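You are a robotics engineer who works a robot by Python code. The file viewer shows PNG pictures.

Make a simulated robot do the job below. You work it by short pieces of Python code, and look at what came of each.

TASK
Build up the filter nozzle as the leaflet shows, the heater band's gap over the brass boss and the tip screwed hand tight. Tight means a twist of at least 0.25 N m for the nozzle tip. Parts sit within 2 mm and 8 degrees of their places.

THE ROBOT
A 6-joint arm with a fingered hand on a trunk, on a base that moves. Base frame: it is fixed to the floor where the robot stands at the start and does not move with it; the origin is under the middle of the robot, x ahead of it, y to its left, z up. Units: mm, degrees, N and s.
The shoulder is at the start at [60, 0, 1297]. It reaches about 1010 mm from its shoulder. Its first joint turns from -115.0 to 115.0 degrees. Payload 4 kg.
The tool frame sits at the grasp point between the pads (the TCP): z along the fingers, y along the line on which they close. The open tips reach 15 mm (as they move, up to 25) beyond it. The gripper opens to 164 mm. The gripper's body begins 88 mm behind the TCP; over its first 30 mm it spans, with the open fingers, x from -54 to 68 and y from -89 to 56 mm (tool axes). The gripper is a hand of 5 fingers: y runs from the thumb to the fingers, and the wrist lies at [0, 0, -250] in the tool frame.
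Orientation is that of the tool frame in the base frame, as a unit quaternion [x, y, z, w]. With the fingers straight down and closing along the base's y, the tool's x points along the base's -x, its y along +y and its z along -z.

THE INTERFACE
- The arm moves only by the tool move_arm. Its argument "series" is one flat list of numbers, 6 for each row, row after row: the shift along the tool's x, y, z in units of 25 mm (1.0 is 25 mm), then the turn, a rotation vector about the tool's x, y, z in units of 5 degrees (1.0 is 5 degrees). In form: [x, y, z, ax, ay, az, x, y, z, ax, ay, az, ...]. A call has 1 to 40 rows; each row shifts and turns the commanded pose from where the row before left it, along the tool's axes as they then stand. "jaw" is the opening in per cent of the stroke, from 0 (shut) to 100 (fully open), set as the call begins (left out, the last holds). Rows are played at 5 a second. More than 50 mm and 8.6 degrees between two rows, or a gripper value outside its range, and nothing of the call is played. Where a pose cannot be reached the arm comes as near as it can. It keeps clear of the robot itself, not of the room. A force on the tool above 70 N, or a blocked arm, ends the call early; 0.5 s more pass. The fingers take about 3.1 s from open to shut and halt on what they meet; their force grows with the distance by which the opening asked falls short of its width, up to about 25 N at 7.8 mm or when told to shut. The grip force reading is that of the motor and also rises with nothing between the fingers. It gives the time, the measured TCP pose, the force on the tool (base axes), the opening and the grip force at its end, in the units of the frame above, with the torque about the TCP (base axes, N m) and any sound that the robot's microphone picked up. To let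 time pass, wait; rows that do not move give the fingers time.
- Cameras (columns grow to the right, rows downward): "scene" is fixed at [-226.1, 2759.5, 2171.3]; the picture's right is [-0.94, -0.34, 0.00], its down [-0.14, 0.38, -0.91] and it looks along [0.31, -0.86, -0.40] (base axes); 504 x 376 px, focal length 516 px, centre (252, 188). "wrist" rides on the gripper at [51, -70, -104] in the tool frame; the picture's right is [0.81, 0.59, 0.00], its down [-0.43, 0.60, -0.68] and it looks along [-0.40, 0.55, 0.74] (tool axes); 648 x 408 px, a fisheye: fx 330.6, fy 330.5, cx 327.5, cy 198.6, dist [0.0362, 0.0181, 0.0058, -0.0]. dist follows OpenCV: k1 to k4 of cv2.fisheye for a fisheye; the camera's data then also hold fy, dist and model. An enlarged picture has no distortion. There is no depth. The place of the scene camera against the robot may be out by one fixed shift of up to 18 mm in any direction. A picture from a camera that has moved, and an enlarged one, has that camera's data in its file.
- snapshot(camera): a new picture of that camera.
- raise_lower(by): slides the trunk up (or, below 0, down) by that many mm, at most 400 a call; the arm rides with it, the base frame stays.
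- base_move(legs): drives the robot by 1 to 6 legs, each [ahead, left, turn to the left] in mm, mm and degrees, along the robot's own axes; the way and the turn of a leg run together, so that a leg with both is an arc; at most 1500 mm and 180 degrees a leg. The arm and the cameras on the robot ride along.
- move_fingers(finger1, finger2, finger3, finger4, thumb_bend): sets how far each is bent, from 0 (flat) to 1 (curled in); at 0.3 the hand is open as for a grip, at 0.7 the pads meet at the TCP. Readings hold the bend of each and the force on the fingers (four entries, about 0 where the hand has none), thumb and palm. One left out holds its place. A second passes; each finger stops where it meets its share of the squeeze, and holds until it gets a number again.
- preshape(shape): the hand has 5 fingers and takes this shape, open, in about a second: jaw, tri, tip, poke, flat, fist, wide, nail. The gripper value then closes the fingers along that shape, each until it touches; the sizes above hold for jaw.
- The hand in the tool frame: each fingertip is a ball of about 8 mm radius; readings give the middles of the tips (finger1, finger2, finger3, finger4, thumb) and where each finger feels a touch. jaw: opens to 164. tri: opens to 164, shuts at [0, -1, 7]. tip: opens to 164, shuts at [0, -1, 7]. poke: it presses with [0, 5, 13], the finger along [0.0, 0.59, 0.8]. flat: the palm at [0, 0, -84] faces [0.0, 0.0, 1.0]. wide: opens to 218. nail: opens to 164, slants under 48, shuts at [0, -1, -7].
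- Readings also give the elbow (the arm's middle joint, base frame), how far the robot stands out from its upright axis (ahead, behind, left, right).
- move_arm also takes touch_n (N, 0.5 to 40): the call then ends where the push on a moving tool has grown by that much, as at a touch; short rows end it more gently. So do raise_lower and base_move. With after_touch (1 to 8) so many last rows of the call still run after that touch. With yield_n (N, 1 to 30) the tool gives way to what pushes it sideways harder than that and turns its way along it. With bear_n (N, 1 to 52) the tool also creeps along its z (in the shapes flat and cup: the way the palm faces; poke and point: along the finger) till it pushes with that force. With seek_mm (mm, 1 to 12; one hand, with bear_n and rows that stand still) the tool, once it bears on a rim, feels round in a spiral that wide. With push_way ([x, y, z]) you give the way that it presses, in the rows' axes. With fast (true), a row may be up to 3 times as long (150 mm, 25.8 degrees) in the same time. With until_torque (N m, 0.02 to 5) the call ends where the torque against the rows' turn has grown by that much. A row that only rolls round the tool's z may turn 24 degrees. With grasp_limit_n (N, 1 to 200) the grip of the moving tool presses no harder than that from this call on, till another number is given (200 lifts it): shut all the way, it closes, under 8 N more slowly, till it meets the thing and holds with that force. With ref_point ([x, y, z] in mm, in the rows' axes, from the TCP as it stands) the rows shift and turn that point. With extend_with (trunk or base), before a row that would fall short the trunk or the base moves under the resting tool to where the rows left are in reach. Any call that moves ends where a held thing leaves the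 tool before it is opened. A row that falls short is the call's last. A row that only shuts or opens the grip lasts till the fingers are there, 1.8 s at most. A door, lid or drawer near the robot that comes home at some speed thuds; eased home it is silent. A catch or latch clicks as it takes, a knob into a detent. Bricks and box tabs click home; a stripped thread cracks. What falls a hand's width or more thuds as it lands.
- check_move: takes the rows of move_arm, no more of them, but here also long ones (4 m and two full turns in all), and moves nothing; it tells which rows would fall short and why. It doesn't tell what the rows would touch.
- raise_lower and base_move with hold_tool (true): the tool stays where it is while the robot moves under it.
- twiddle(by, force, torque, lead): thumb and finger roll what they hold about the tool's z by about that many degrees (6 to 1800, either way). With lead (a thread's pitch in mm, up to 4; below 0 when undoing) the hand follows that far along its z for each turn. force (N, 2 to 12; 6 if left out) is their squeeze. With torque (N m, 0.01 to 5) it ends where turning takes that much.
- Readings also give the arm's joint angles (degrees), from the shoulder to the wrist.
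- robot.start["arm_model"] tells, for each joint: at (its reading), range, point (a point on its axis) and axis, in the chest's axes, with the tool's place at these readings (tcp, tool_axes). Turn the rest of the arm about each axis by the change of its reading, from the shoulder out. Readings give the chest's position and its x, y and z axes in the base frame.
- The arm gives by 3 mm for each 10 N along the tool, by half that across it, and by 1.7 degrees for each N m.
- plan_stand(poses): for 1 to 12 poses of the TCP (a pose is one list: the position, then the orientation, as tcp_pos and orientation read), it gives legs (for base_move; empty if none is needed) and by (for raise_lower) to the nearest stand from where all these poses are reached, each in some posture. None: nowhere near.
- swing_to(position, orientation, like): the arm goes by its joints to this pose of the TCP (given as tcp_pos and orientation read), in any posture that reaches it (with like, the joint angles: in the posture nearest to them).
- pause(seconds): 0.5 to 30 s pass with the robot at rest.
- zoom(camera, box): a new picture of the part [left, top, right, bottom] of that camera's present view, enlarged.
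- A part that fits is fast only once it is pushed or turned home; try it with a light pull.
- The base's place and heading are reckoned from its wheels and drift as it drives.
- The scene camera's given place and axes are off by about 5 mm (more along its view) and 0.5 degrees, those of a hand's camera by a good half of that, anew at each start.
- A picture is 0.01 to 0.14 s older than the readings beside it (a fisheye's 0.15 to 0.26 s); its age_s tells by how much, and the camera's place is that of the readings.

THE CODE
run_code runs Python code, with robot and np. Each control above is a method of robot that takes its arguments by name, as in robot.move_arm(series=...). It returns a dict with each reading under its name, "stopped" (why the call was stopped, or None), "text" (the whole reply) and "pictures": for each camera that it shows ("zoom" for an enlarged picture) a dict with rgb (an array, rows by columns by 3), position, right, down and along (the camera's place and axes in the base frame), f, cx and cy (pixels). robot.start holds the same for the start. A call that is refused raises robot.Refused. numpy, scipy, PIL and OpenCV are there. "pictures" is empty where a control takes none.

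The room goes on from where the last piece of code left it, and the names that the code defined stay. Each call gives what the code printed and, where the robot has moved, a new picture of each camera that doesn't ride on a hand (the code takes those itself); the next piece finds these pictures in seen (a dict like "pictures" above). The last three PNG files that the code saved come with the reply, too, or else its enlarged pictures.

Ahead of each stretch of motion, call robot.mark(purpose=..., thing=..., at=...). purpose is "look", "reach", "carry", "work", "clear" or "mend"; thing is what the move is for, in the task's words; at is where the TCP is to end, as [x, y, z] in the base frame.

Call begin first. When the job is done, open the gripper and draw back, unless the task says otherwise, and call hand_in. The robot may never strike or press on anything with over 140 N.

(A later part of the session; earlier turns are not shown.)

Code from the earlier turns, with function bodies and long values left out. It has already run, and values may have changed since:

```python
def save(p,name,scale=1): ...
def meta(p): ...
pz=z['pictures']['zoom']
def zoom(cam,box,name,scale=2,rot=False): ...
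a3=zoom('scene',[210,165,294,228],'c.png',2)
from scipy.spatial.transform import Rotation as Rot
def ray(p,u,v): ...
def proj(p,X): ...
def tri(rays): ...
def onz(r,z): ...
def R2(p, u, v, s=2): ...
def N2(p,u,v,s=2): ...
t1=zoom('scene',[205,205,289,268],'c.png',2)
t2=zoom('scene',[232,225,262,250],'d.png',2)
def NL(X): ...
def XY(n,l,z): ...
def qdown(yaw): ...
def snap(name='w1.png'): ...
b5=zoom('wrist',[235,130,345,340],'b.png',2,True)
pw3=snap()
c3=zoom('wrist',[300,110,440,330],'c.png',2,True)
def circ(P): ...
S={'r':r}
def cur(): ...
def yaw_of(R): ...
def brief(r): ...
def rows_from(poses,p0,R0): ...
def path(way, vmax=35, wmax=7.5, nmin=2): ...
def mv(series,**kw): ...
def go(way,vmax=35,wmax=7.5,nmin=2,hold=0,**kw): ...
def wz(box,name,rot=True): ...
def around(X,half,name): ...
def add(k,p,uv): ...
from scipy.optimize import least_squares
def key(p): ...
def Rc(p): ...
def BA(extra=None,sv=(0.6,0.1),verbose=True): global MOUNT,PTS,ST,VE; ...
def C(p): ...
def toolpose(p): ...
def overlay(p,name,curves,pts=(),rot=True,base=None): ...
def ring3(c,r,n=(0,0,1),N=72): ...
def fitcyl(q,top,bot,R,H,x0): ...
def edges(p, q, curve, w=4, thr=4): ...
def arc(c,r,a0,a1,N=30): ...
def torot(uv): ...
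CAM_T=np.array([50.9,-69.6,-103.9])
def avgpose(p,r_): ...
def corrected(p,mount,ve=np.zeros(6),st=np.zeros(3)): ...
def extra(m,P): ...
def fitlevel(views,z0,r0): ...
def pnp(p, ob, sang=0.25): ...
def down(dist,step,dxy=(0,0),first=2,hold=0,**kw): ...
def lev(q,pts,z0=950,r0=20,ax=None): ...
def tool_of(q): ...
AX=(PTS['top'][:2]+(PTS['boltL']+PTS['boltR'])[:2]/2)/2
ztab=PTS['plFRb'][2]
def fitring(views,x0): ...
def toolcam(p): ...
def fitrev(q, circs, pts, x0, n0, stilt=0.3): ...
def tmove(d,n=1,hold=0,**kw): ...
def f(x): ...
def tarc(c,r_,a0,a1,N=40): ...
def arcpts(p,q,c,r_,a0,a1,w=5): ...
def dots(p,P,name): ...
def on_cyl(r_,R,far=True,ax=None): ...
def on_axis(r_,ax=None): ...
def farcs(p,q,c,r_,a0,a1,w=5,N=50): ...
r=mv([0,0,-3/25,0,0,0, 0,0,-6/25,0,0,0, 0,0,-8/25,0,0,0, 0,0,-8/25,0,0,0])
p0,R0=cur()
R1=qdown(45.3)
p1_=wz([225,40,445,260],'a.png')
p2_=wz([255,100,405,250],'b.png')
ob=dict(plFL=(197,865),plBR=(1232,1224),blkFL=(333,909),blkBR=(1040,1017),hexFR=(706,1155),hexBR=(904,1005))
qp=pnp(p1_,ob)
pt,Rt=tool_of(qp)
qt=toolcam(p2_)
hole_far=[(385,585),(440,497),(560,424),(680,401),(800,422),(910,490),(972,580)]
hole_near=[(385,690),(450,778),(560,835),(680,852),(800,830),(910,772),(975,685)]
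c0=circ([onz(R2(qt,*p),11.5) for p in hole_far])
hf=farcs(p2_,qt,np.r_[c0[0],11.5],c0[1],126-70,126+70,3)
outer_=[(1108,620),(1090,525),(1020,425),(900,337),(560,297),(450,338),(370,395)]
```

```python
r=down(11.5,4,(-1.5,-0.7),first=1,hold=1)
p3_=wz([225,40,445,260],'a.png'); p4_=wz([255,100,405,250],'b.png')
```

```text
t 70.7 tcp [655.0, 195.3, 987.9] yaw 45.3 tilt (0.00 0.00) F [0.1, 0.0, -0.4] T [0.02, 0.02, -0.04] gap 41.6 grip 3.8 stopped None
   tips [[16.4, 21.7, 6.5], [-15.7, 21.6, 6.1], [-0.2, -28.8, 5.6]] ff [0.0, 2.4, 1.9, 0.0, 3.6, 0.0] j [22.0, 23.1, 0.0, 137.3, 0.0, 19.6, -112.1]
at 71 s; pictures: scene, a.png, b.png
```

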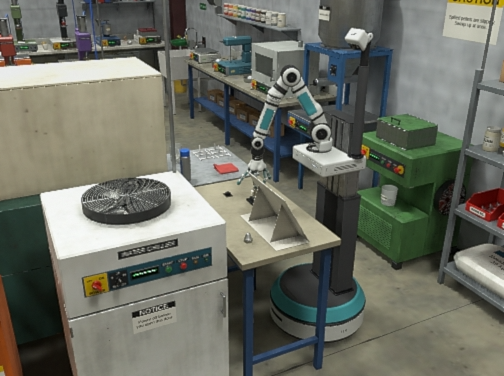

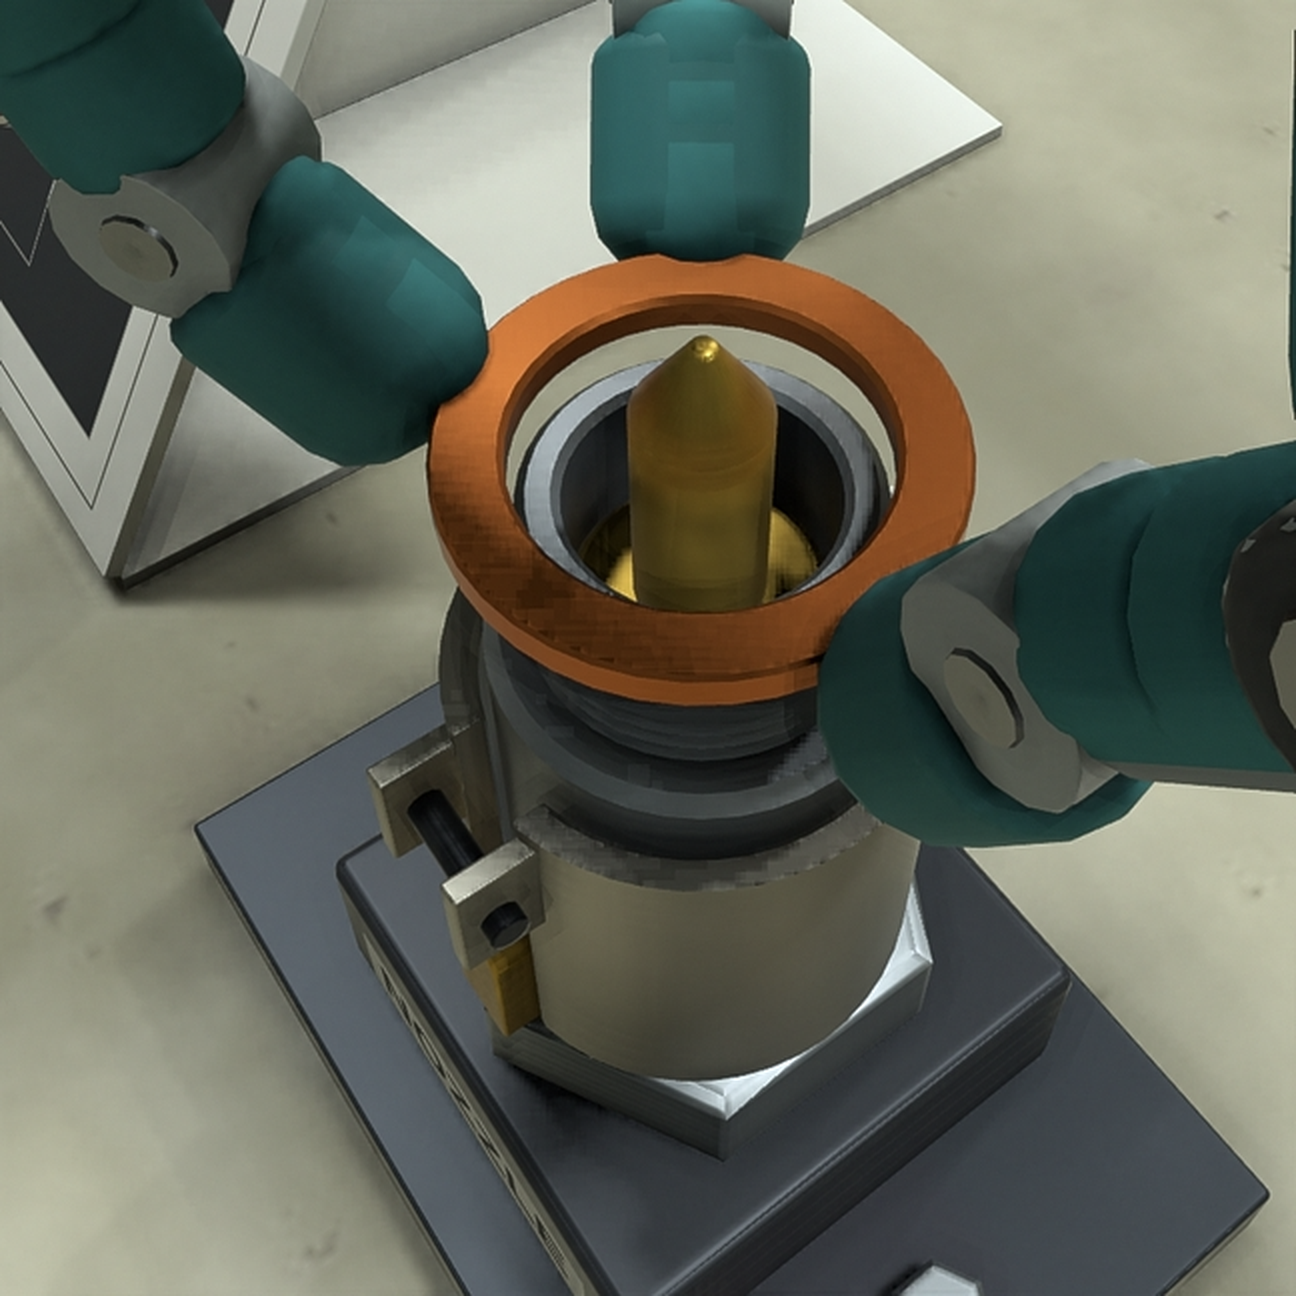

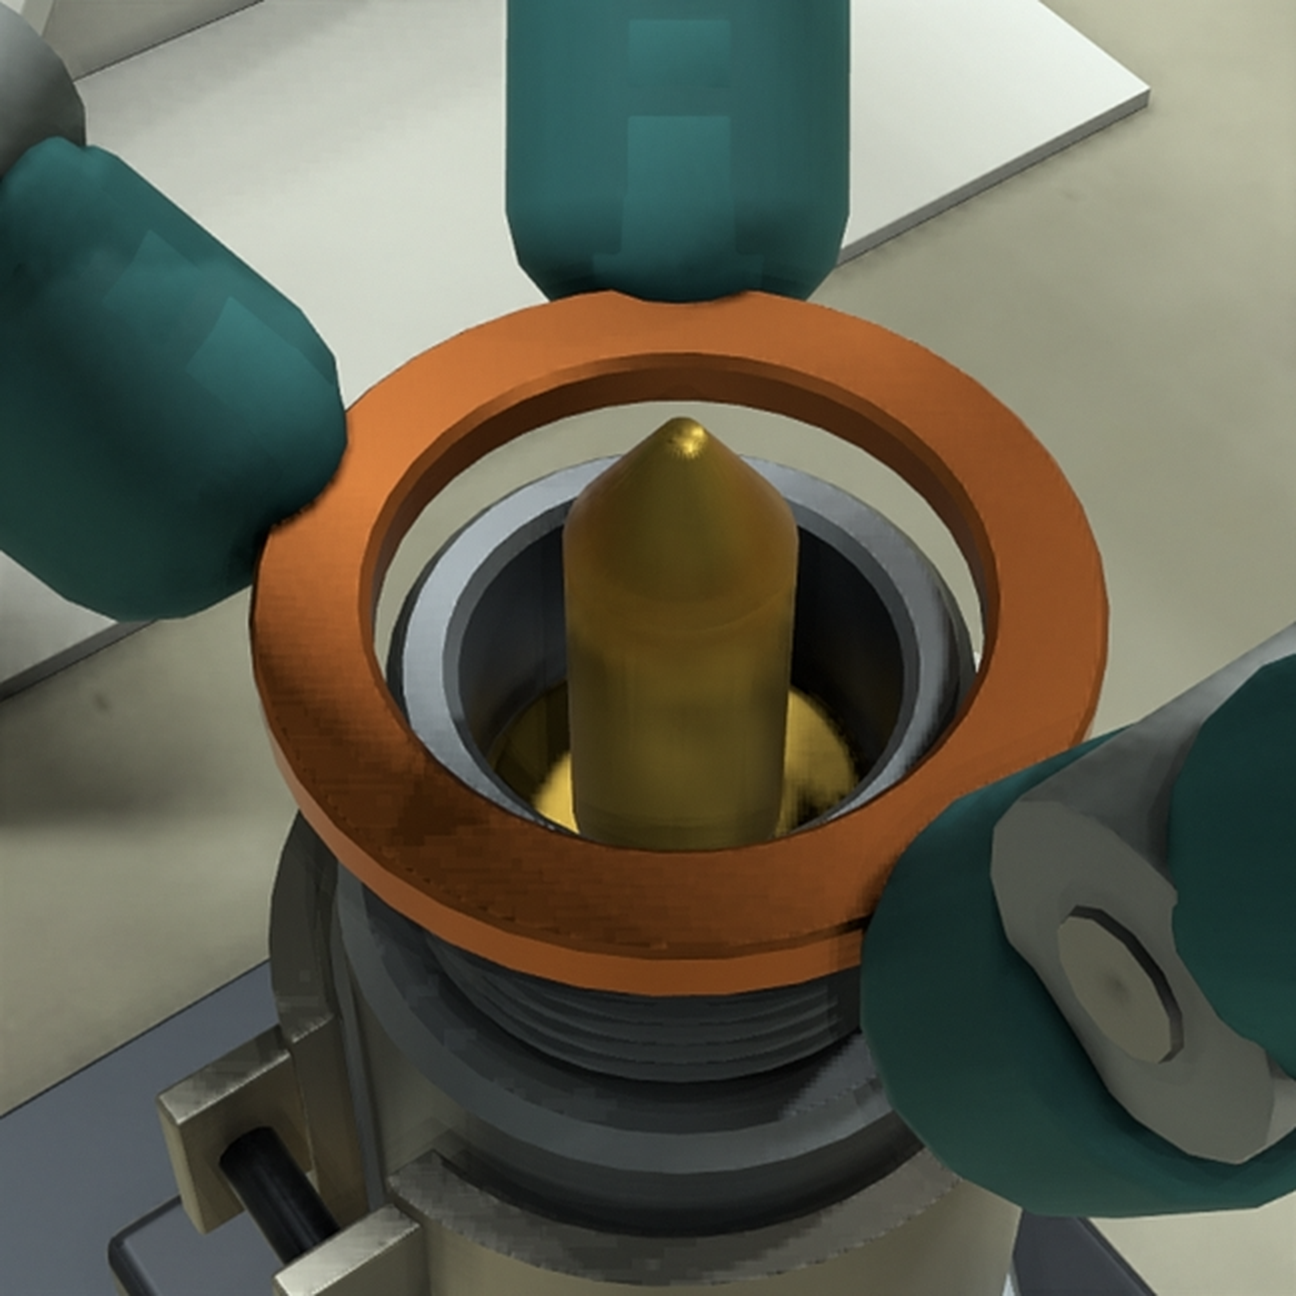

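```python
avgpose(p3_,p3_['state'])
ob=dict(plFL=(194,827),plBR=(1270,1193),blkFL=(337,867),blkBR=(1071,977),hexFR=(727,1118),hexBR=(931,962))
qp=pnp(p3_,ob); pt,Rt=tool_of(qp); X=pt+Rt.apply([0.9,-1.3,8.4]); off=X[:2]-AX; print('tool',pt,X,off)
if np.linalg.norm(off)<1.2:
    r=down(X[2]-4-956.5+0.3,1.6,-off,first=1,touch_n=2); print(r.get('touch'))
    p5_=wz([225,40,445,260],'a.png'); p6_=wz([255,100,405,250],'b.png')
```

```text
pnp [ 0.97  0.06  0.98 -0.17 -0.11 -0.  ] rms 0.4891011158329455
tool [657.37 194.96 988.93] [657.68 193.38 980.53] [-0.34  0.33]
t 73.7 tcp [655.6, 192.9, 971.0] yaw 45.3 tilt (0.00 0.00) F [1.9, -1.4, -1.0] T [-0.03, -0.02, 0.0] gap 42.3 grip 4.4 stopped stopped in row 13: the force on the tool changed by as much as was asked; the commanded pose now lies on the row's line, as far along as the tool got
   tips [[16.4, 21.7, 6.5], [-15.7, 21.6, 6.1], [-0.2, -28.8, 5.6]] ff [0.1, 1.9, 1.1, 0.1, 4.6, 0.0] j [22.0, 25.9, 0.0, 136.8, -0.1, 17.2, -112.0]
[None, [12.5, 17.1, 6.0], [-12.7, 14.5, 6.6], None, [0.0, -24.0, 6.9]]
at 74 s; pictures: scene, a.png, b.png
```

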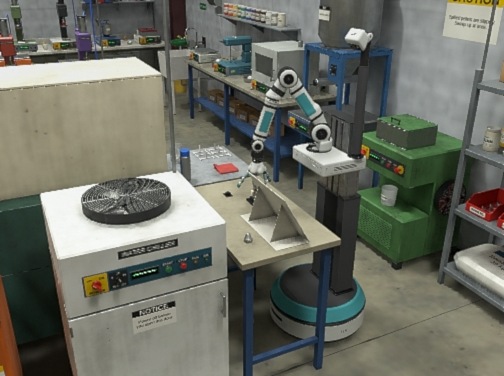

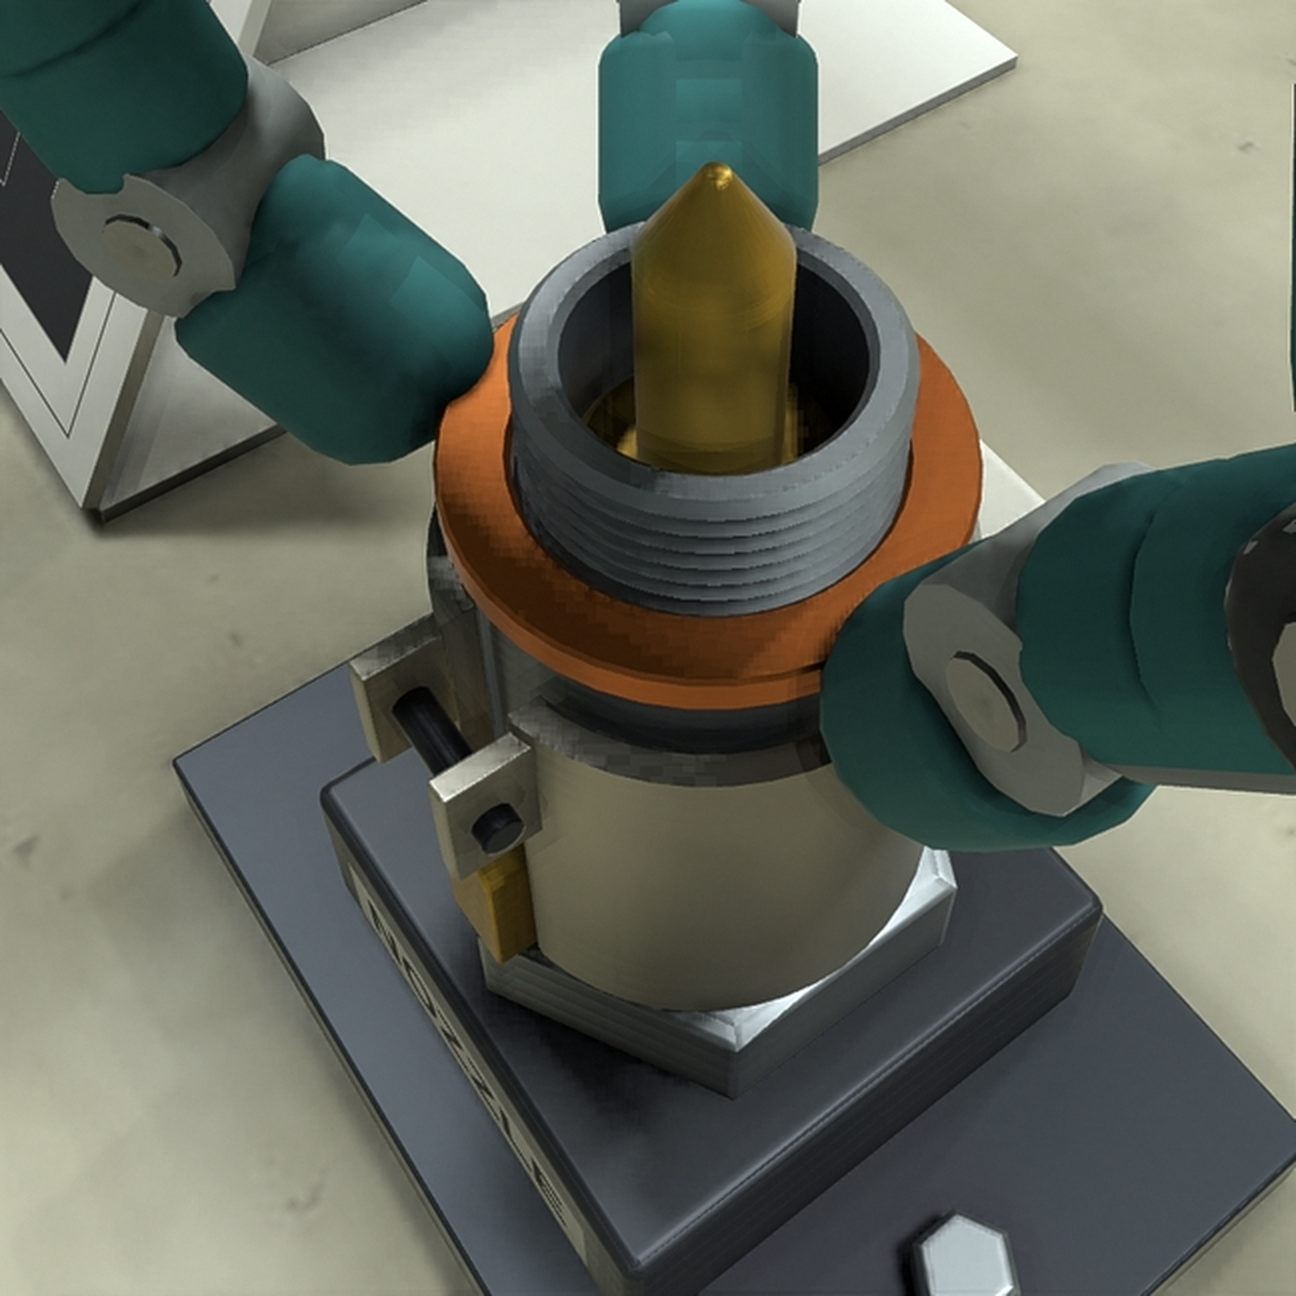

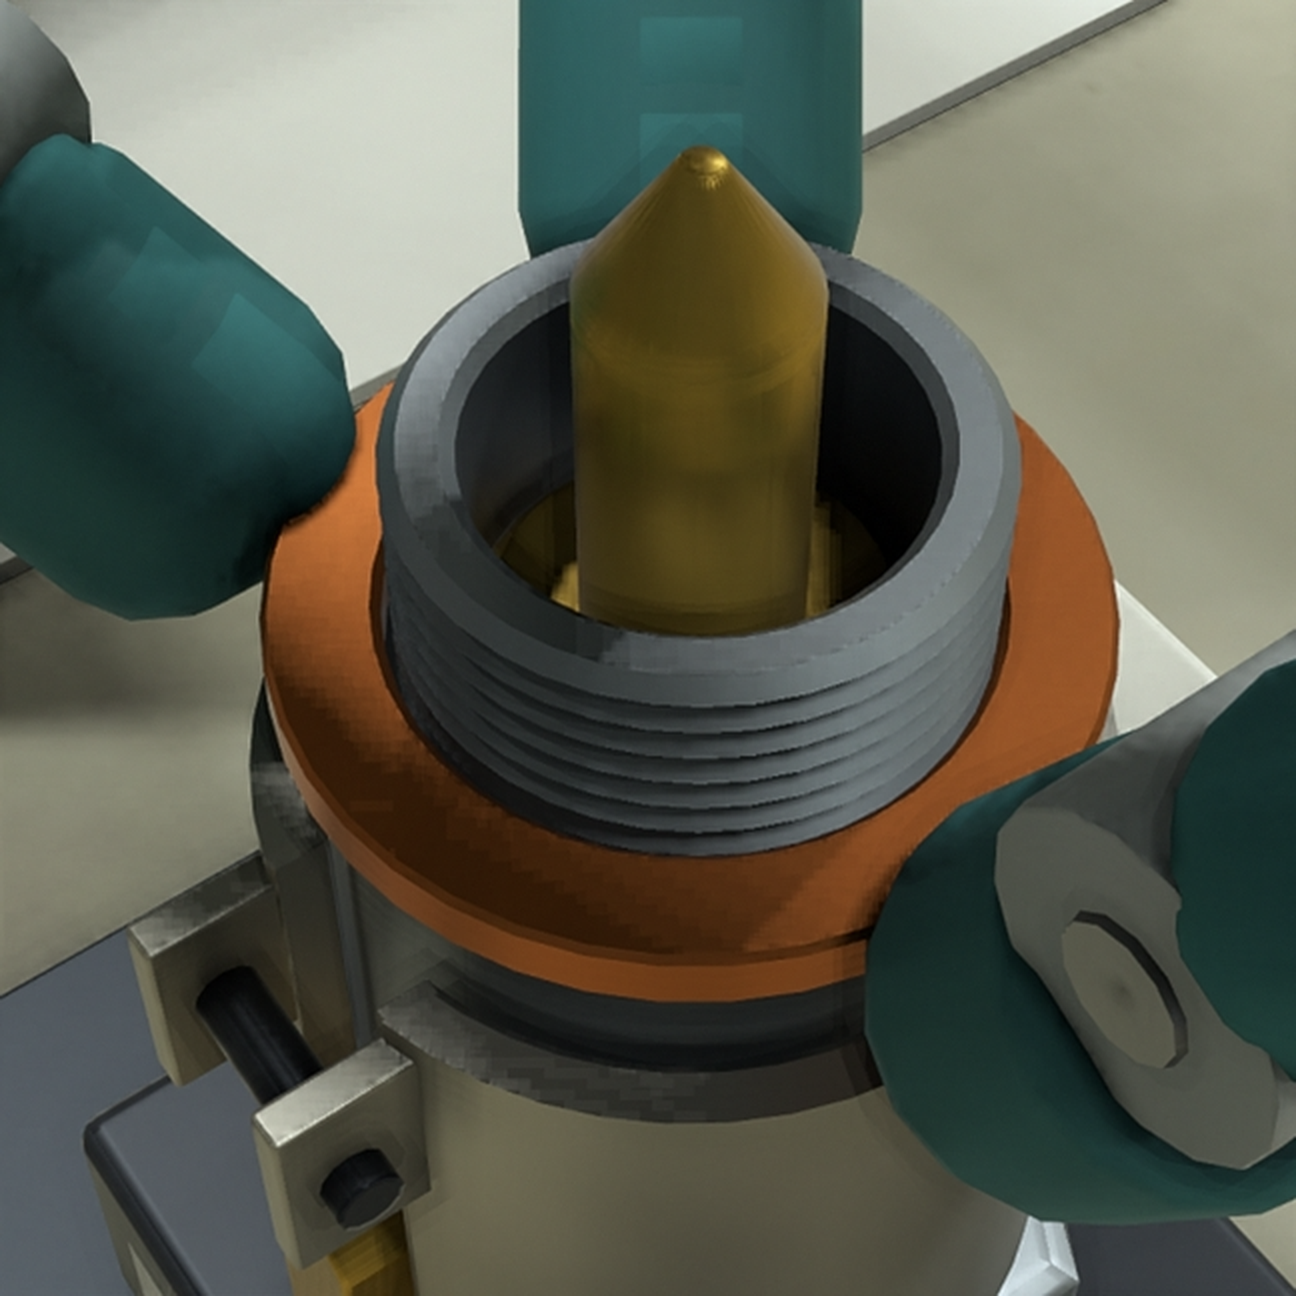

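```python
robot.mark(purpose='clear',thing='copper ring',at=[656,194,1030])
r=mv([0.]*6,jaw=40)
p7_=wz([225,40,445,260],'a.png'); p8_=wz([255,100,405,250],'b.png')
```

```text
t 75.1 tcp [654.3, 194.9, 971.9] yaw 45.3 tilt (-0.04 0.11) F [-0.4, 0.3, -0.3] T [-0.01, -0.02, 0.01] gap 66.2 grip 0.1 stopped None
   tips [[24.0, 33.0, 5.8], [-24.7, 32.5, 6.5], [-0.6, -40.9, 6.8]] ff [0.0, 0.1, 0.1, 0.1, 0.0, 0.0] j [22.0, 25.9, 0.0, 136.9, 0.0, 17.2, -112.0]
at 75 s; pictures: scene, a.png, b.png
```

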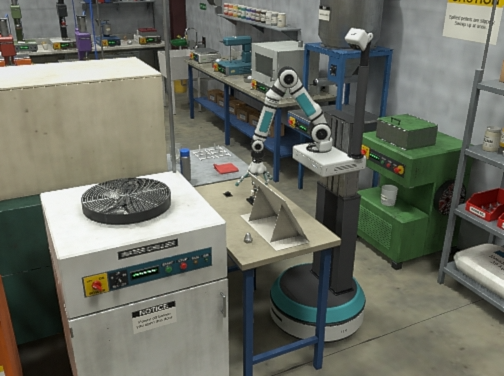

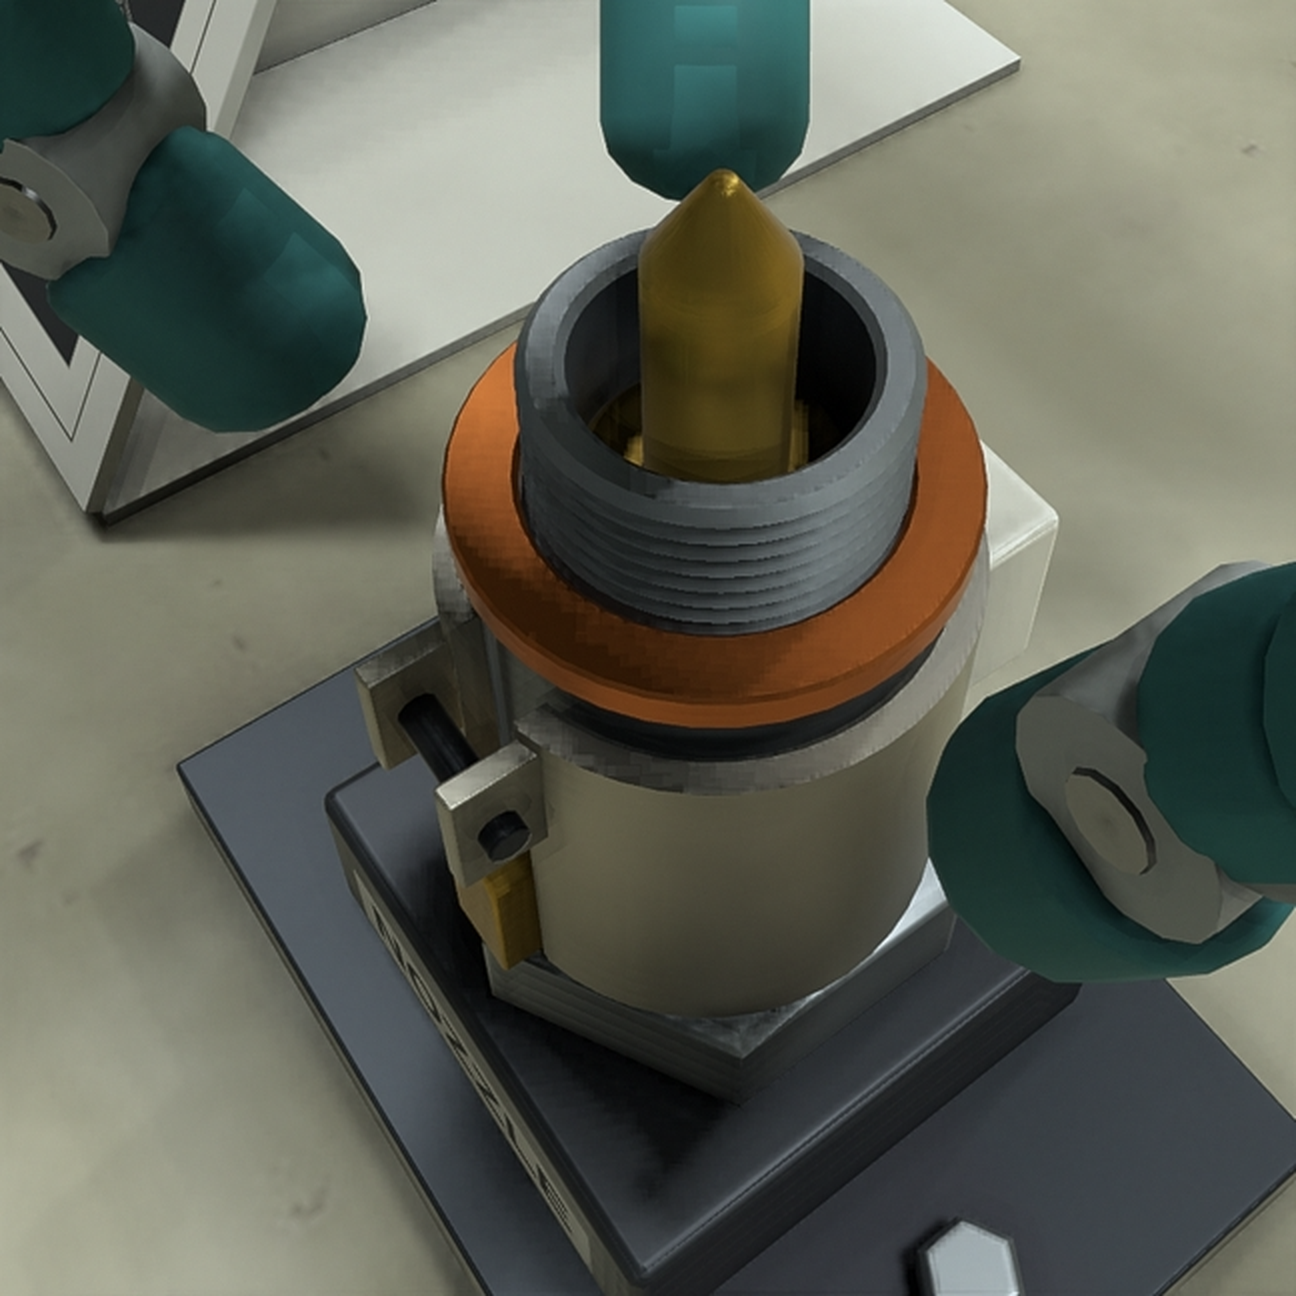

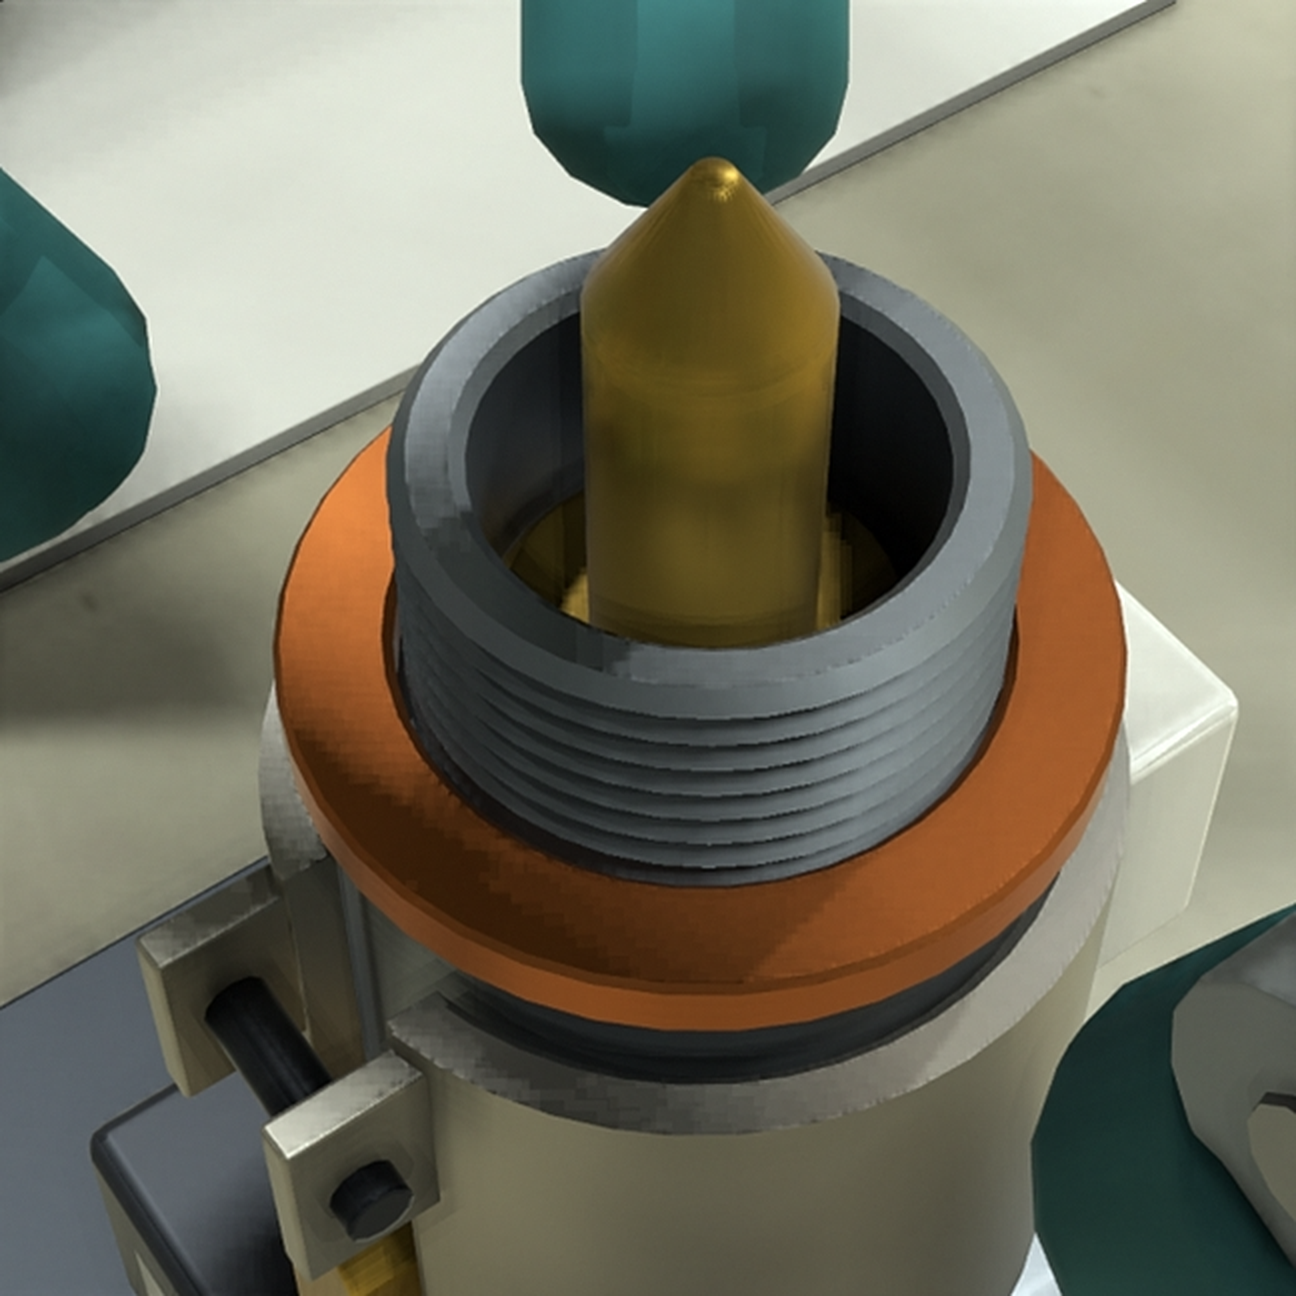

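```python
avgpose(p7_,p7_['state'])
qp=pnp(p7_,dict(plFL=(177,766),blkFL=(325,801),blkFR=(641,1286),hexFR=(744,1057),boltR=(969,1268)))
q8=dict(qp); q8.update(f=p8_['f'],cx=p8_['cx'],cy=p8_['cy'],rgb=p8_['rgb'])
print('ring lower edge z',on_cyl(R2(q8,705,1031),22.3,False)[2],'upper',on_cyl(R2(q8,705,995),22.3,False)[2])
print('grooves',[round(on_cyl(R2(q8,710,v),15.9,False)[2],2) for v in (718,745,771,796,821,844,868)])
TR=tri([R2(C(b5),912,95),R2(C(c3),779,147)]); print('leaflet TR',NL(TR[0]),TR[1])
print('foot',NL(onz(R2(C(c3),933,912),ztab+2)),'support',NL(onz(R2(C(c3),756,763),ztab+2)),'BR',NL(onz(R2(C(c3),345,1248),ztab)))
# scene camera shift from known points
kn=[(a3,(119,187),PTS['ftip']),(a3,(216,325),PTS['rC']),(a3,(200,380),PTS['rBL']),(a3,(433,400),PTS['plBR']),(a3,(365,603),onz(R2(C(c3),933,912),ztab+2)),(a3,(447,70),TR[0])]
def sc(p,x):
    q=dict(p); q['position']=np.array(p['position'])+x; return q
s=least_squares(lambda x:np.r_[np.concatenate([proj(sc(p,x),X)[0]-np.array(uv)/2 for p,uv,X in kn]),x/20],np.zeros(3)); SS=s.x; print(SS,np.std(s.fun))
for nm,uv in dict(A=(401,502),B=(502,560),C=(638,543),D=(677,468)).items(): print(nm,onz(N2(sc(t2,SS),*uv),ztab))
Hx=[onz(N2(sc(t2,SS),*uv),ztab) for uv in [(401,502),(502,560),(638,543),(677,468)]]; TIPC=(Hx[0]+Hx[3])/2; print('tip',TIPC,NL(TIPC),np.linalg.norm(Hx[0]-Hx[3]))
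print('hex top',on_axis(N2(sc(t2,SS),502,484),Hx[1][:2])[2]-ztab,'apex',on_axis(N2(sc(t2,SS),541,243),TIPC[:2])[2]-ztab)
print('from wrist',[onz(R2(C(c3),*uv),ztab) for uv in [(680,422),(735,409)]])
print('stand foot left',NL(onz(N2(sc(t1,SS),855,547),ztab+2)),'supports',NL(onz(N2(sc(t1,SS),780,446),ztab+2)),NL(onz(N2(sc(t1,SS),521,194),ztab+2)),'table corner',NL(onz(N2(sc(t1,SS),450,717),ztab)))
print('chiller corner',NL(tri([N2(sc(pz,SS),58,220),R2(C(pw3),1170,276)])[0]))
```

```text
pnp [-0.    0.18  1.21 -0.34 -0.25 -0.12] rms 1.180006995396831
ring lower edge z 958.3554200817032 upper 961.6865035017181
grooves [np.float64(974.96), np.float64(972.89), np.float64(970.84), np.float64(968.82), np.float64(966.76), np.float64(964.81), np.float64(962.74)]
leaflet TR [ 717.46 -219.84 1120.74] [0.5, 0.5]
foot [ 757.46 -221.47  859.72] support [ 747.66 -138.17  859.72] BR [ 566.52 -219.33  857.72]
[ -8.66  -6.4  -20.52] 1.2572225823708834
A [572.02 642.14 857.72]
B [549.5  654.45 857.72]
C [530.23 641.54 857.72]
D [532.61 615.8  857.72]
tip [552.31 628.97 857.72] [835.59  49.48 857.72] 47.402482043708986
hex top 14.408614172129887 apex 45.949311134081995
from wrist [array([554.24, 611.79, 857.72]), array([573.8 , 623.75, 857.72])]
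stand foot left [753.52 197.08 859.72] supports [743.39 111.12 859.72] [ 744.6  -141.55  859.72] table corner [953.7  239.62 857.72]
chiller corner [1032.55 -449.41 1089.85]
at 75 s; pictures: none, as the robot has not moved
```

```python
SH=np.array([337.0,56.5,1297.5])
def arm_pts(p):
    w=np.array(p)+[0,0,250]; v=w-SH; r_=np.hypot(*v[:2]); u=v[:2]/r_; D=np.hypot(r_,v[2]); a=np.arctan2(v[2],r_)+np.arccos((354.9**2+D*D-406**2)/(2*354.9*D))
    e=SH+np.r_[u*354.9*np.cos(a),354.9*np.sin(a)]; return e,w
g_=np.linspace(0,1,30)
OBS=[XY(566.5+151*t,-220+418*s_,858+263*t) for t in g_ for s_ in g_]
for l_ in (-140,111): OBS+=[XY((1-t)*(575+172*s_)+t*690,l_,858+t*220) for t in g_ for s_ in g_[::3]]
OBS+=[XY(1000,-450+800*s_,858+240*t) for t in g_ for s_ in g_]
OBS=np.array(OBS)
def seg(a,b):
    t=np.clip((OBS-a)@(b-a)/((b-a)@(b-a)),0,1); return np.linalg.norm(OBS-a-np.outer(t,b-a),axis=1).min()
def clearance(rows,hr=92):
    p,R=cur(); out=[]
    for r_ in np.array(rows).reshape(-1,6):
        p=p+R.apply(r_[:3]*25); R=R*Rot.from_rotvec(np.radians(r_[3:]*5)); e,w=arm_pts(p)
        m=(OBS[:,2]>p[2]-35)&(OBS[:,2]<p[2]+140); hd=np.linalg.norm(OBS[m,:2]-p[:2],axis=1).min()-hr if m.any() else 999
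        out.append([hd,np.linalg.norm(OBS-p-R.apply(CAM_T),axis=1).min()-28,seg(p+[0,0,140],w)-55,seg(e,w)-55])
    return np.array(out).min(0)
way=[(XY(720,-365,1045),65),(XY(835,-335,1045),85),(XY(868,-190,1035),95),(XY(850,20,1010),95),(XY(836,49.5,965),95)]
rows=path([(cur()[0]+[0,0,62],45.3)]+way); print(len(rows)//6,'clearance hand, camera, wrist, forearm',clearance(rows))
print('at grasp',clearance(path([(cur()[0]+[0,0,62],45.3)]+way+[(XY(836,49.5,878),95)],vmax=45)))
print(robot.check_move(series=rows)['text'])
```

```text
23 clearance hand, camera, wrist, forearm [19.12 93.12 63.58 94.72]
at grasp [19.12 93.81 63.58 39.12]
every row is in reach
fingertips at the last pose, as now bent (base frame): [[600.0, 520.0, 973.0], [523.0, 601.0, 956.0], [519.0, 649.0, 955.0], [580.0, 742.0, 972.0], [595.0, 631.0, 955.0]]
at 75 s; pictures: scene
```

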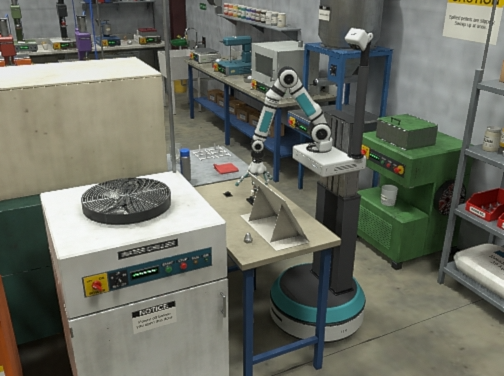

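```python
p0,R0=cur()
go([(p0+[0,0,55],45.3),(XY(625,-362,1045),48)],vmax=22)
robot.mark(purpose='reach',thing='nozzle tip',at=[552,629,879])
r=robot.preshape(shape='jaw'); S['r']=r; brief(r)
way=[(XY(730,-372,1045),65),(XY(840,-335,1045),85),(XY(868,-190,1035),95),(XY(852,15,1010),95),(XY(838,49.5,965),95)]
rows=path(way,vmax=32); print(clearance(rows))
mv(rows+[0.]*12,jaw=50)
pw11=snap()
u1=around(TIPC+[0,0,20],62,'a.png')
```

```text
t 76.9 tcp [700.4, 190.6, 1045.9] yaw 47.9 tilt (-0.23 -0.60) F [0.6, 0.1, -0.3] T [-0.02, 0.02, 0.02] gap 66.3 grip 0.1 stopped None
   tips [[24.0, 33.0, 5.8], [-24.7, 32.5, 6.5], [-0.6, -40.9, 6.8]] ff [0.0, 0.0, 0.0, 0.1, 0.0, 0.0] j [25.0, 17.7, 0.0, 130.9, -0.8, 31.6, -117.0]
t 77.8 tcp [700.5, 190.8, 1045.9] yaw 47.9 tilt (0.08 -0.47) F [0.2, 0.0, -0.4] T [0.01, -0.02, 0.01] gap 155.1 grip 0.1 stopped None
   tips [[52.1, 71.9, 7.2], [-52.1, 72.2, 7.1], [-0.1, -88.9, 7.1]] ff [0.0, 0.0, 0.0, 0.1, 0.0, 0.1] j [24.9, 17.7, 0.0, 130.9, -0.9, 31.5, -116.8]
[36.38 92.63 65.58 95.98]
t 83.4 tcp [550.9, 628.3, 965.4] yaw 95.1 tilt (0.07 0.25) F [-0.5, -0.8, -0.2] T [0.0, -0.02, -0.03] gap 82.1 grip 0.1 stopped None
   tips [[28.9, 37.9, 6.3], [-28.7, 40.0, 6.5], [-0.4, -49.4, 6.3]] ff [0.0, 0.0, 0.0, 0.1, 0.0, 0.0] j [-24.1, 51.7, 0.0, 85.1, 0.0, 42.8, -115.8]
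at 83 s; pictures: scene, w1.png, a.png
```

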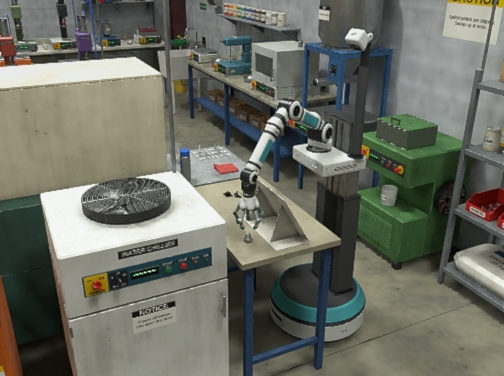

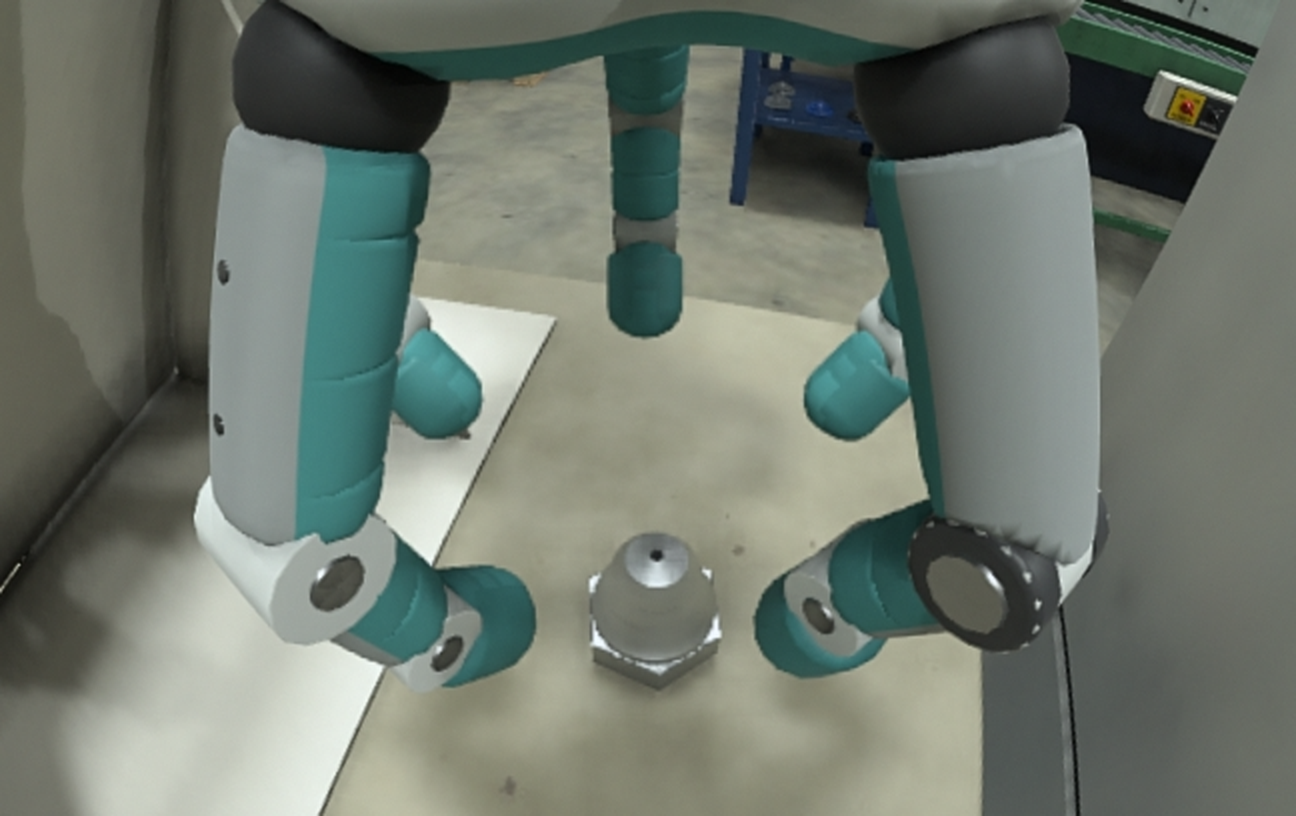

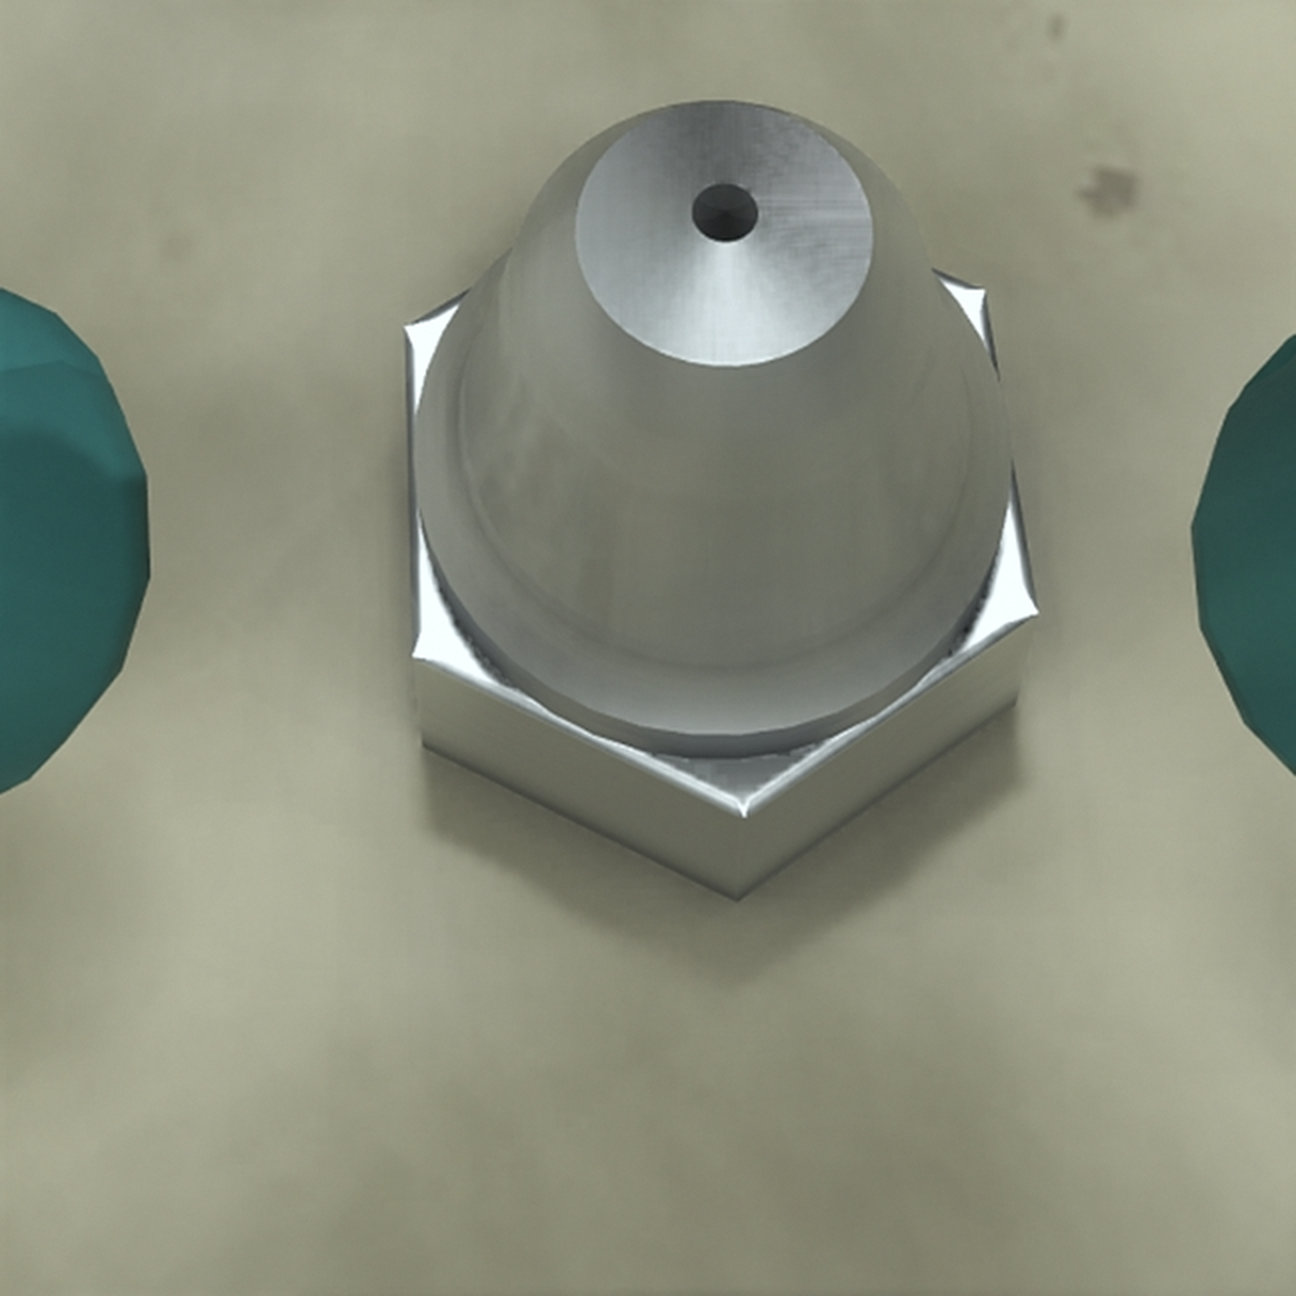

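```python
avgpose(u1,u1['state']); q=corrected(u1,MOUNT); pt,Rt=tool_of(q)
B=[onz(R2(q,*p),ztab+0.3) for p in [(423,746),(738,900),(1016,704)]]; cb_=circ(B); print('bottom',cb_,B[0]+B[2]-B[1])
tc=[(414,657),(744,815),(1039,613),(985,290),(404,327)]
for h in (13,14,15): print(h,circ([onz(R2(q,*p),ztab+h) for p in tc]))
print('apex',on_axis(R2(q,725,212),cb_[0]),'tool',pt)
d=np.r_[cb_[0],885.5]-pt; print(d)
p0,R0=cur(); R1=qdown(95)
go([(p0+[d[0],d[1],-25],R1),(p0+d,R1)],vmax=18,jaw=40,hold=2)
u2=wz([225,70,445,290],'a.png')
```

```text
bottom (array([550.42, 635.03]), np.float64(23.852312258911805), np.float64(4.6563232823460406e-10)) [550.64 634.86 858.02]
13 (array([549.6 , 635.63]), np.float64(24.058336967599296), np.float64(0.04354928106698532))
14 (array([550.01, 635.35]), np.float64(23.935956317924308), np.float64(0.04332775331478037))
15 (array([550.42, 635.07]), np.float64(23.813575668248017), np.float64(0.04310622556258546))
apex [550.44 635.07 905.63] tool [551.62 629.11 965.58]
[ -1.2    5.92 -80.08]
t 85.3 tcp [548.4, 634.9, 884.9] yaw 95.2 tilt (0.01 -0.16) F [-0.8, 0.0, 0.0] T [0.01, 0.02, -0.02] gap 64.8 grip 0.1 stopped None
   tips [[24.3, 33.1, 6.6], [-24.2, 33.1, 7.5], [0.0, -40.4, 6.5]] ff [0.1, 0.1, 0.0, 0.0, 0.0, 0.0] j [-24.5, 62.0, 0.0, 79.3, -0.1, 38.6, -115.3]
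at 85 s; pictures: scene, a.png
```

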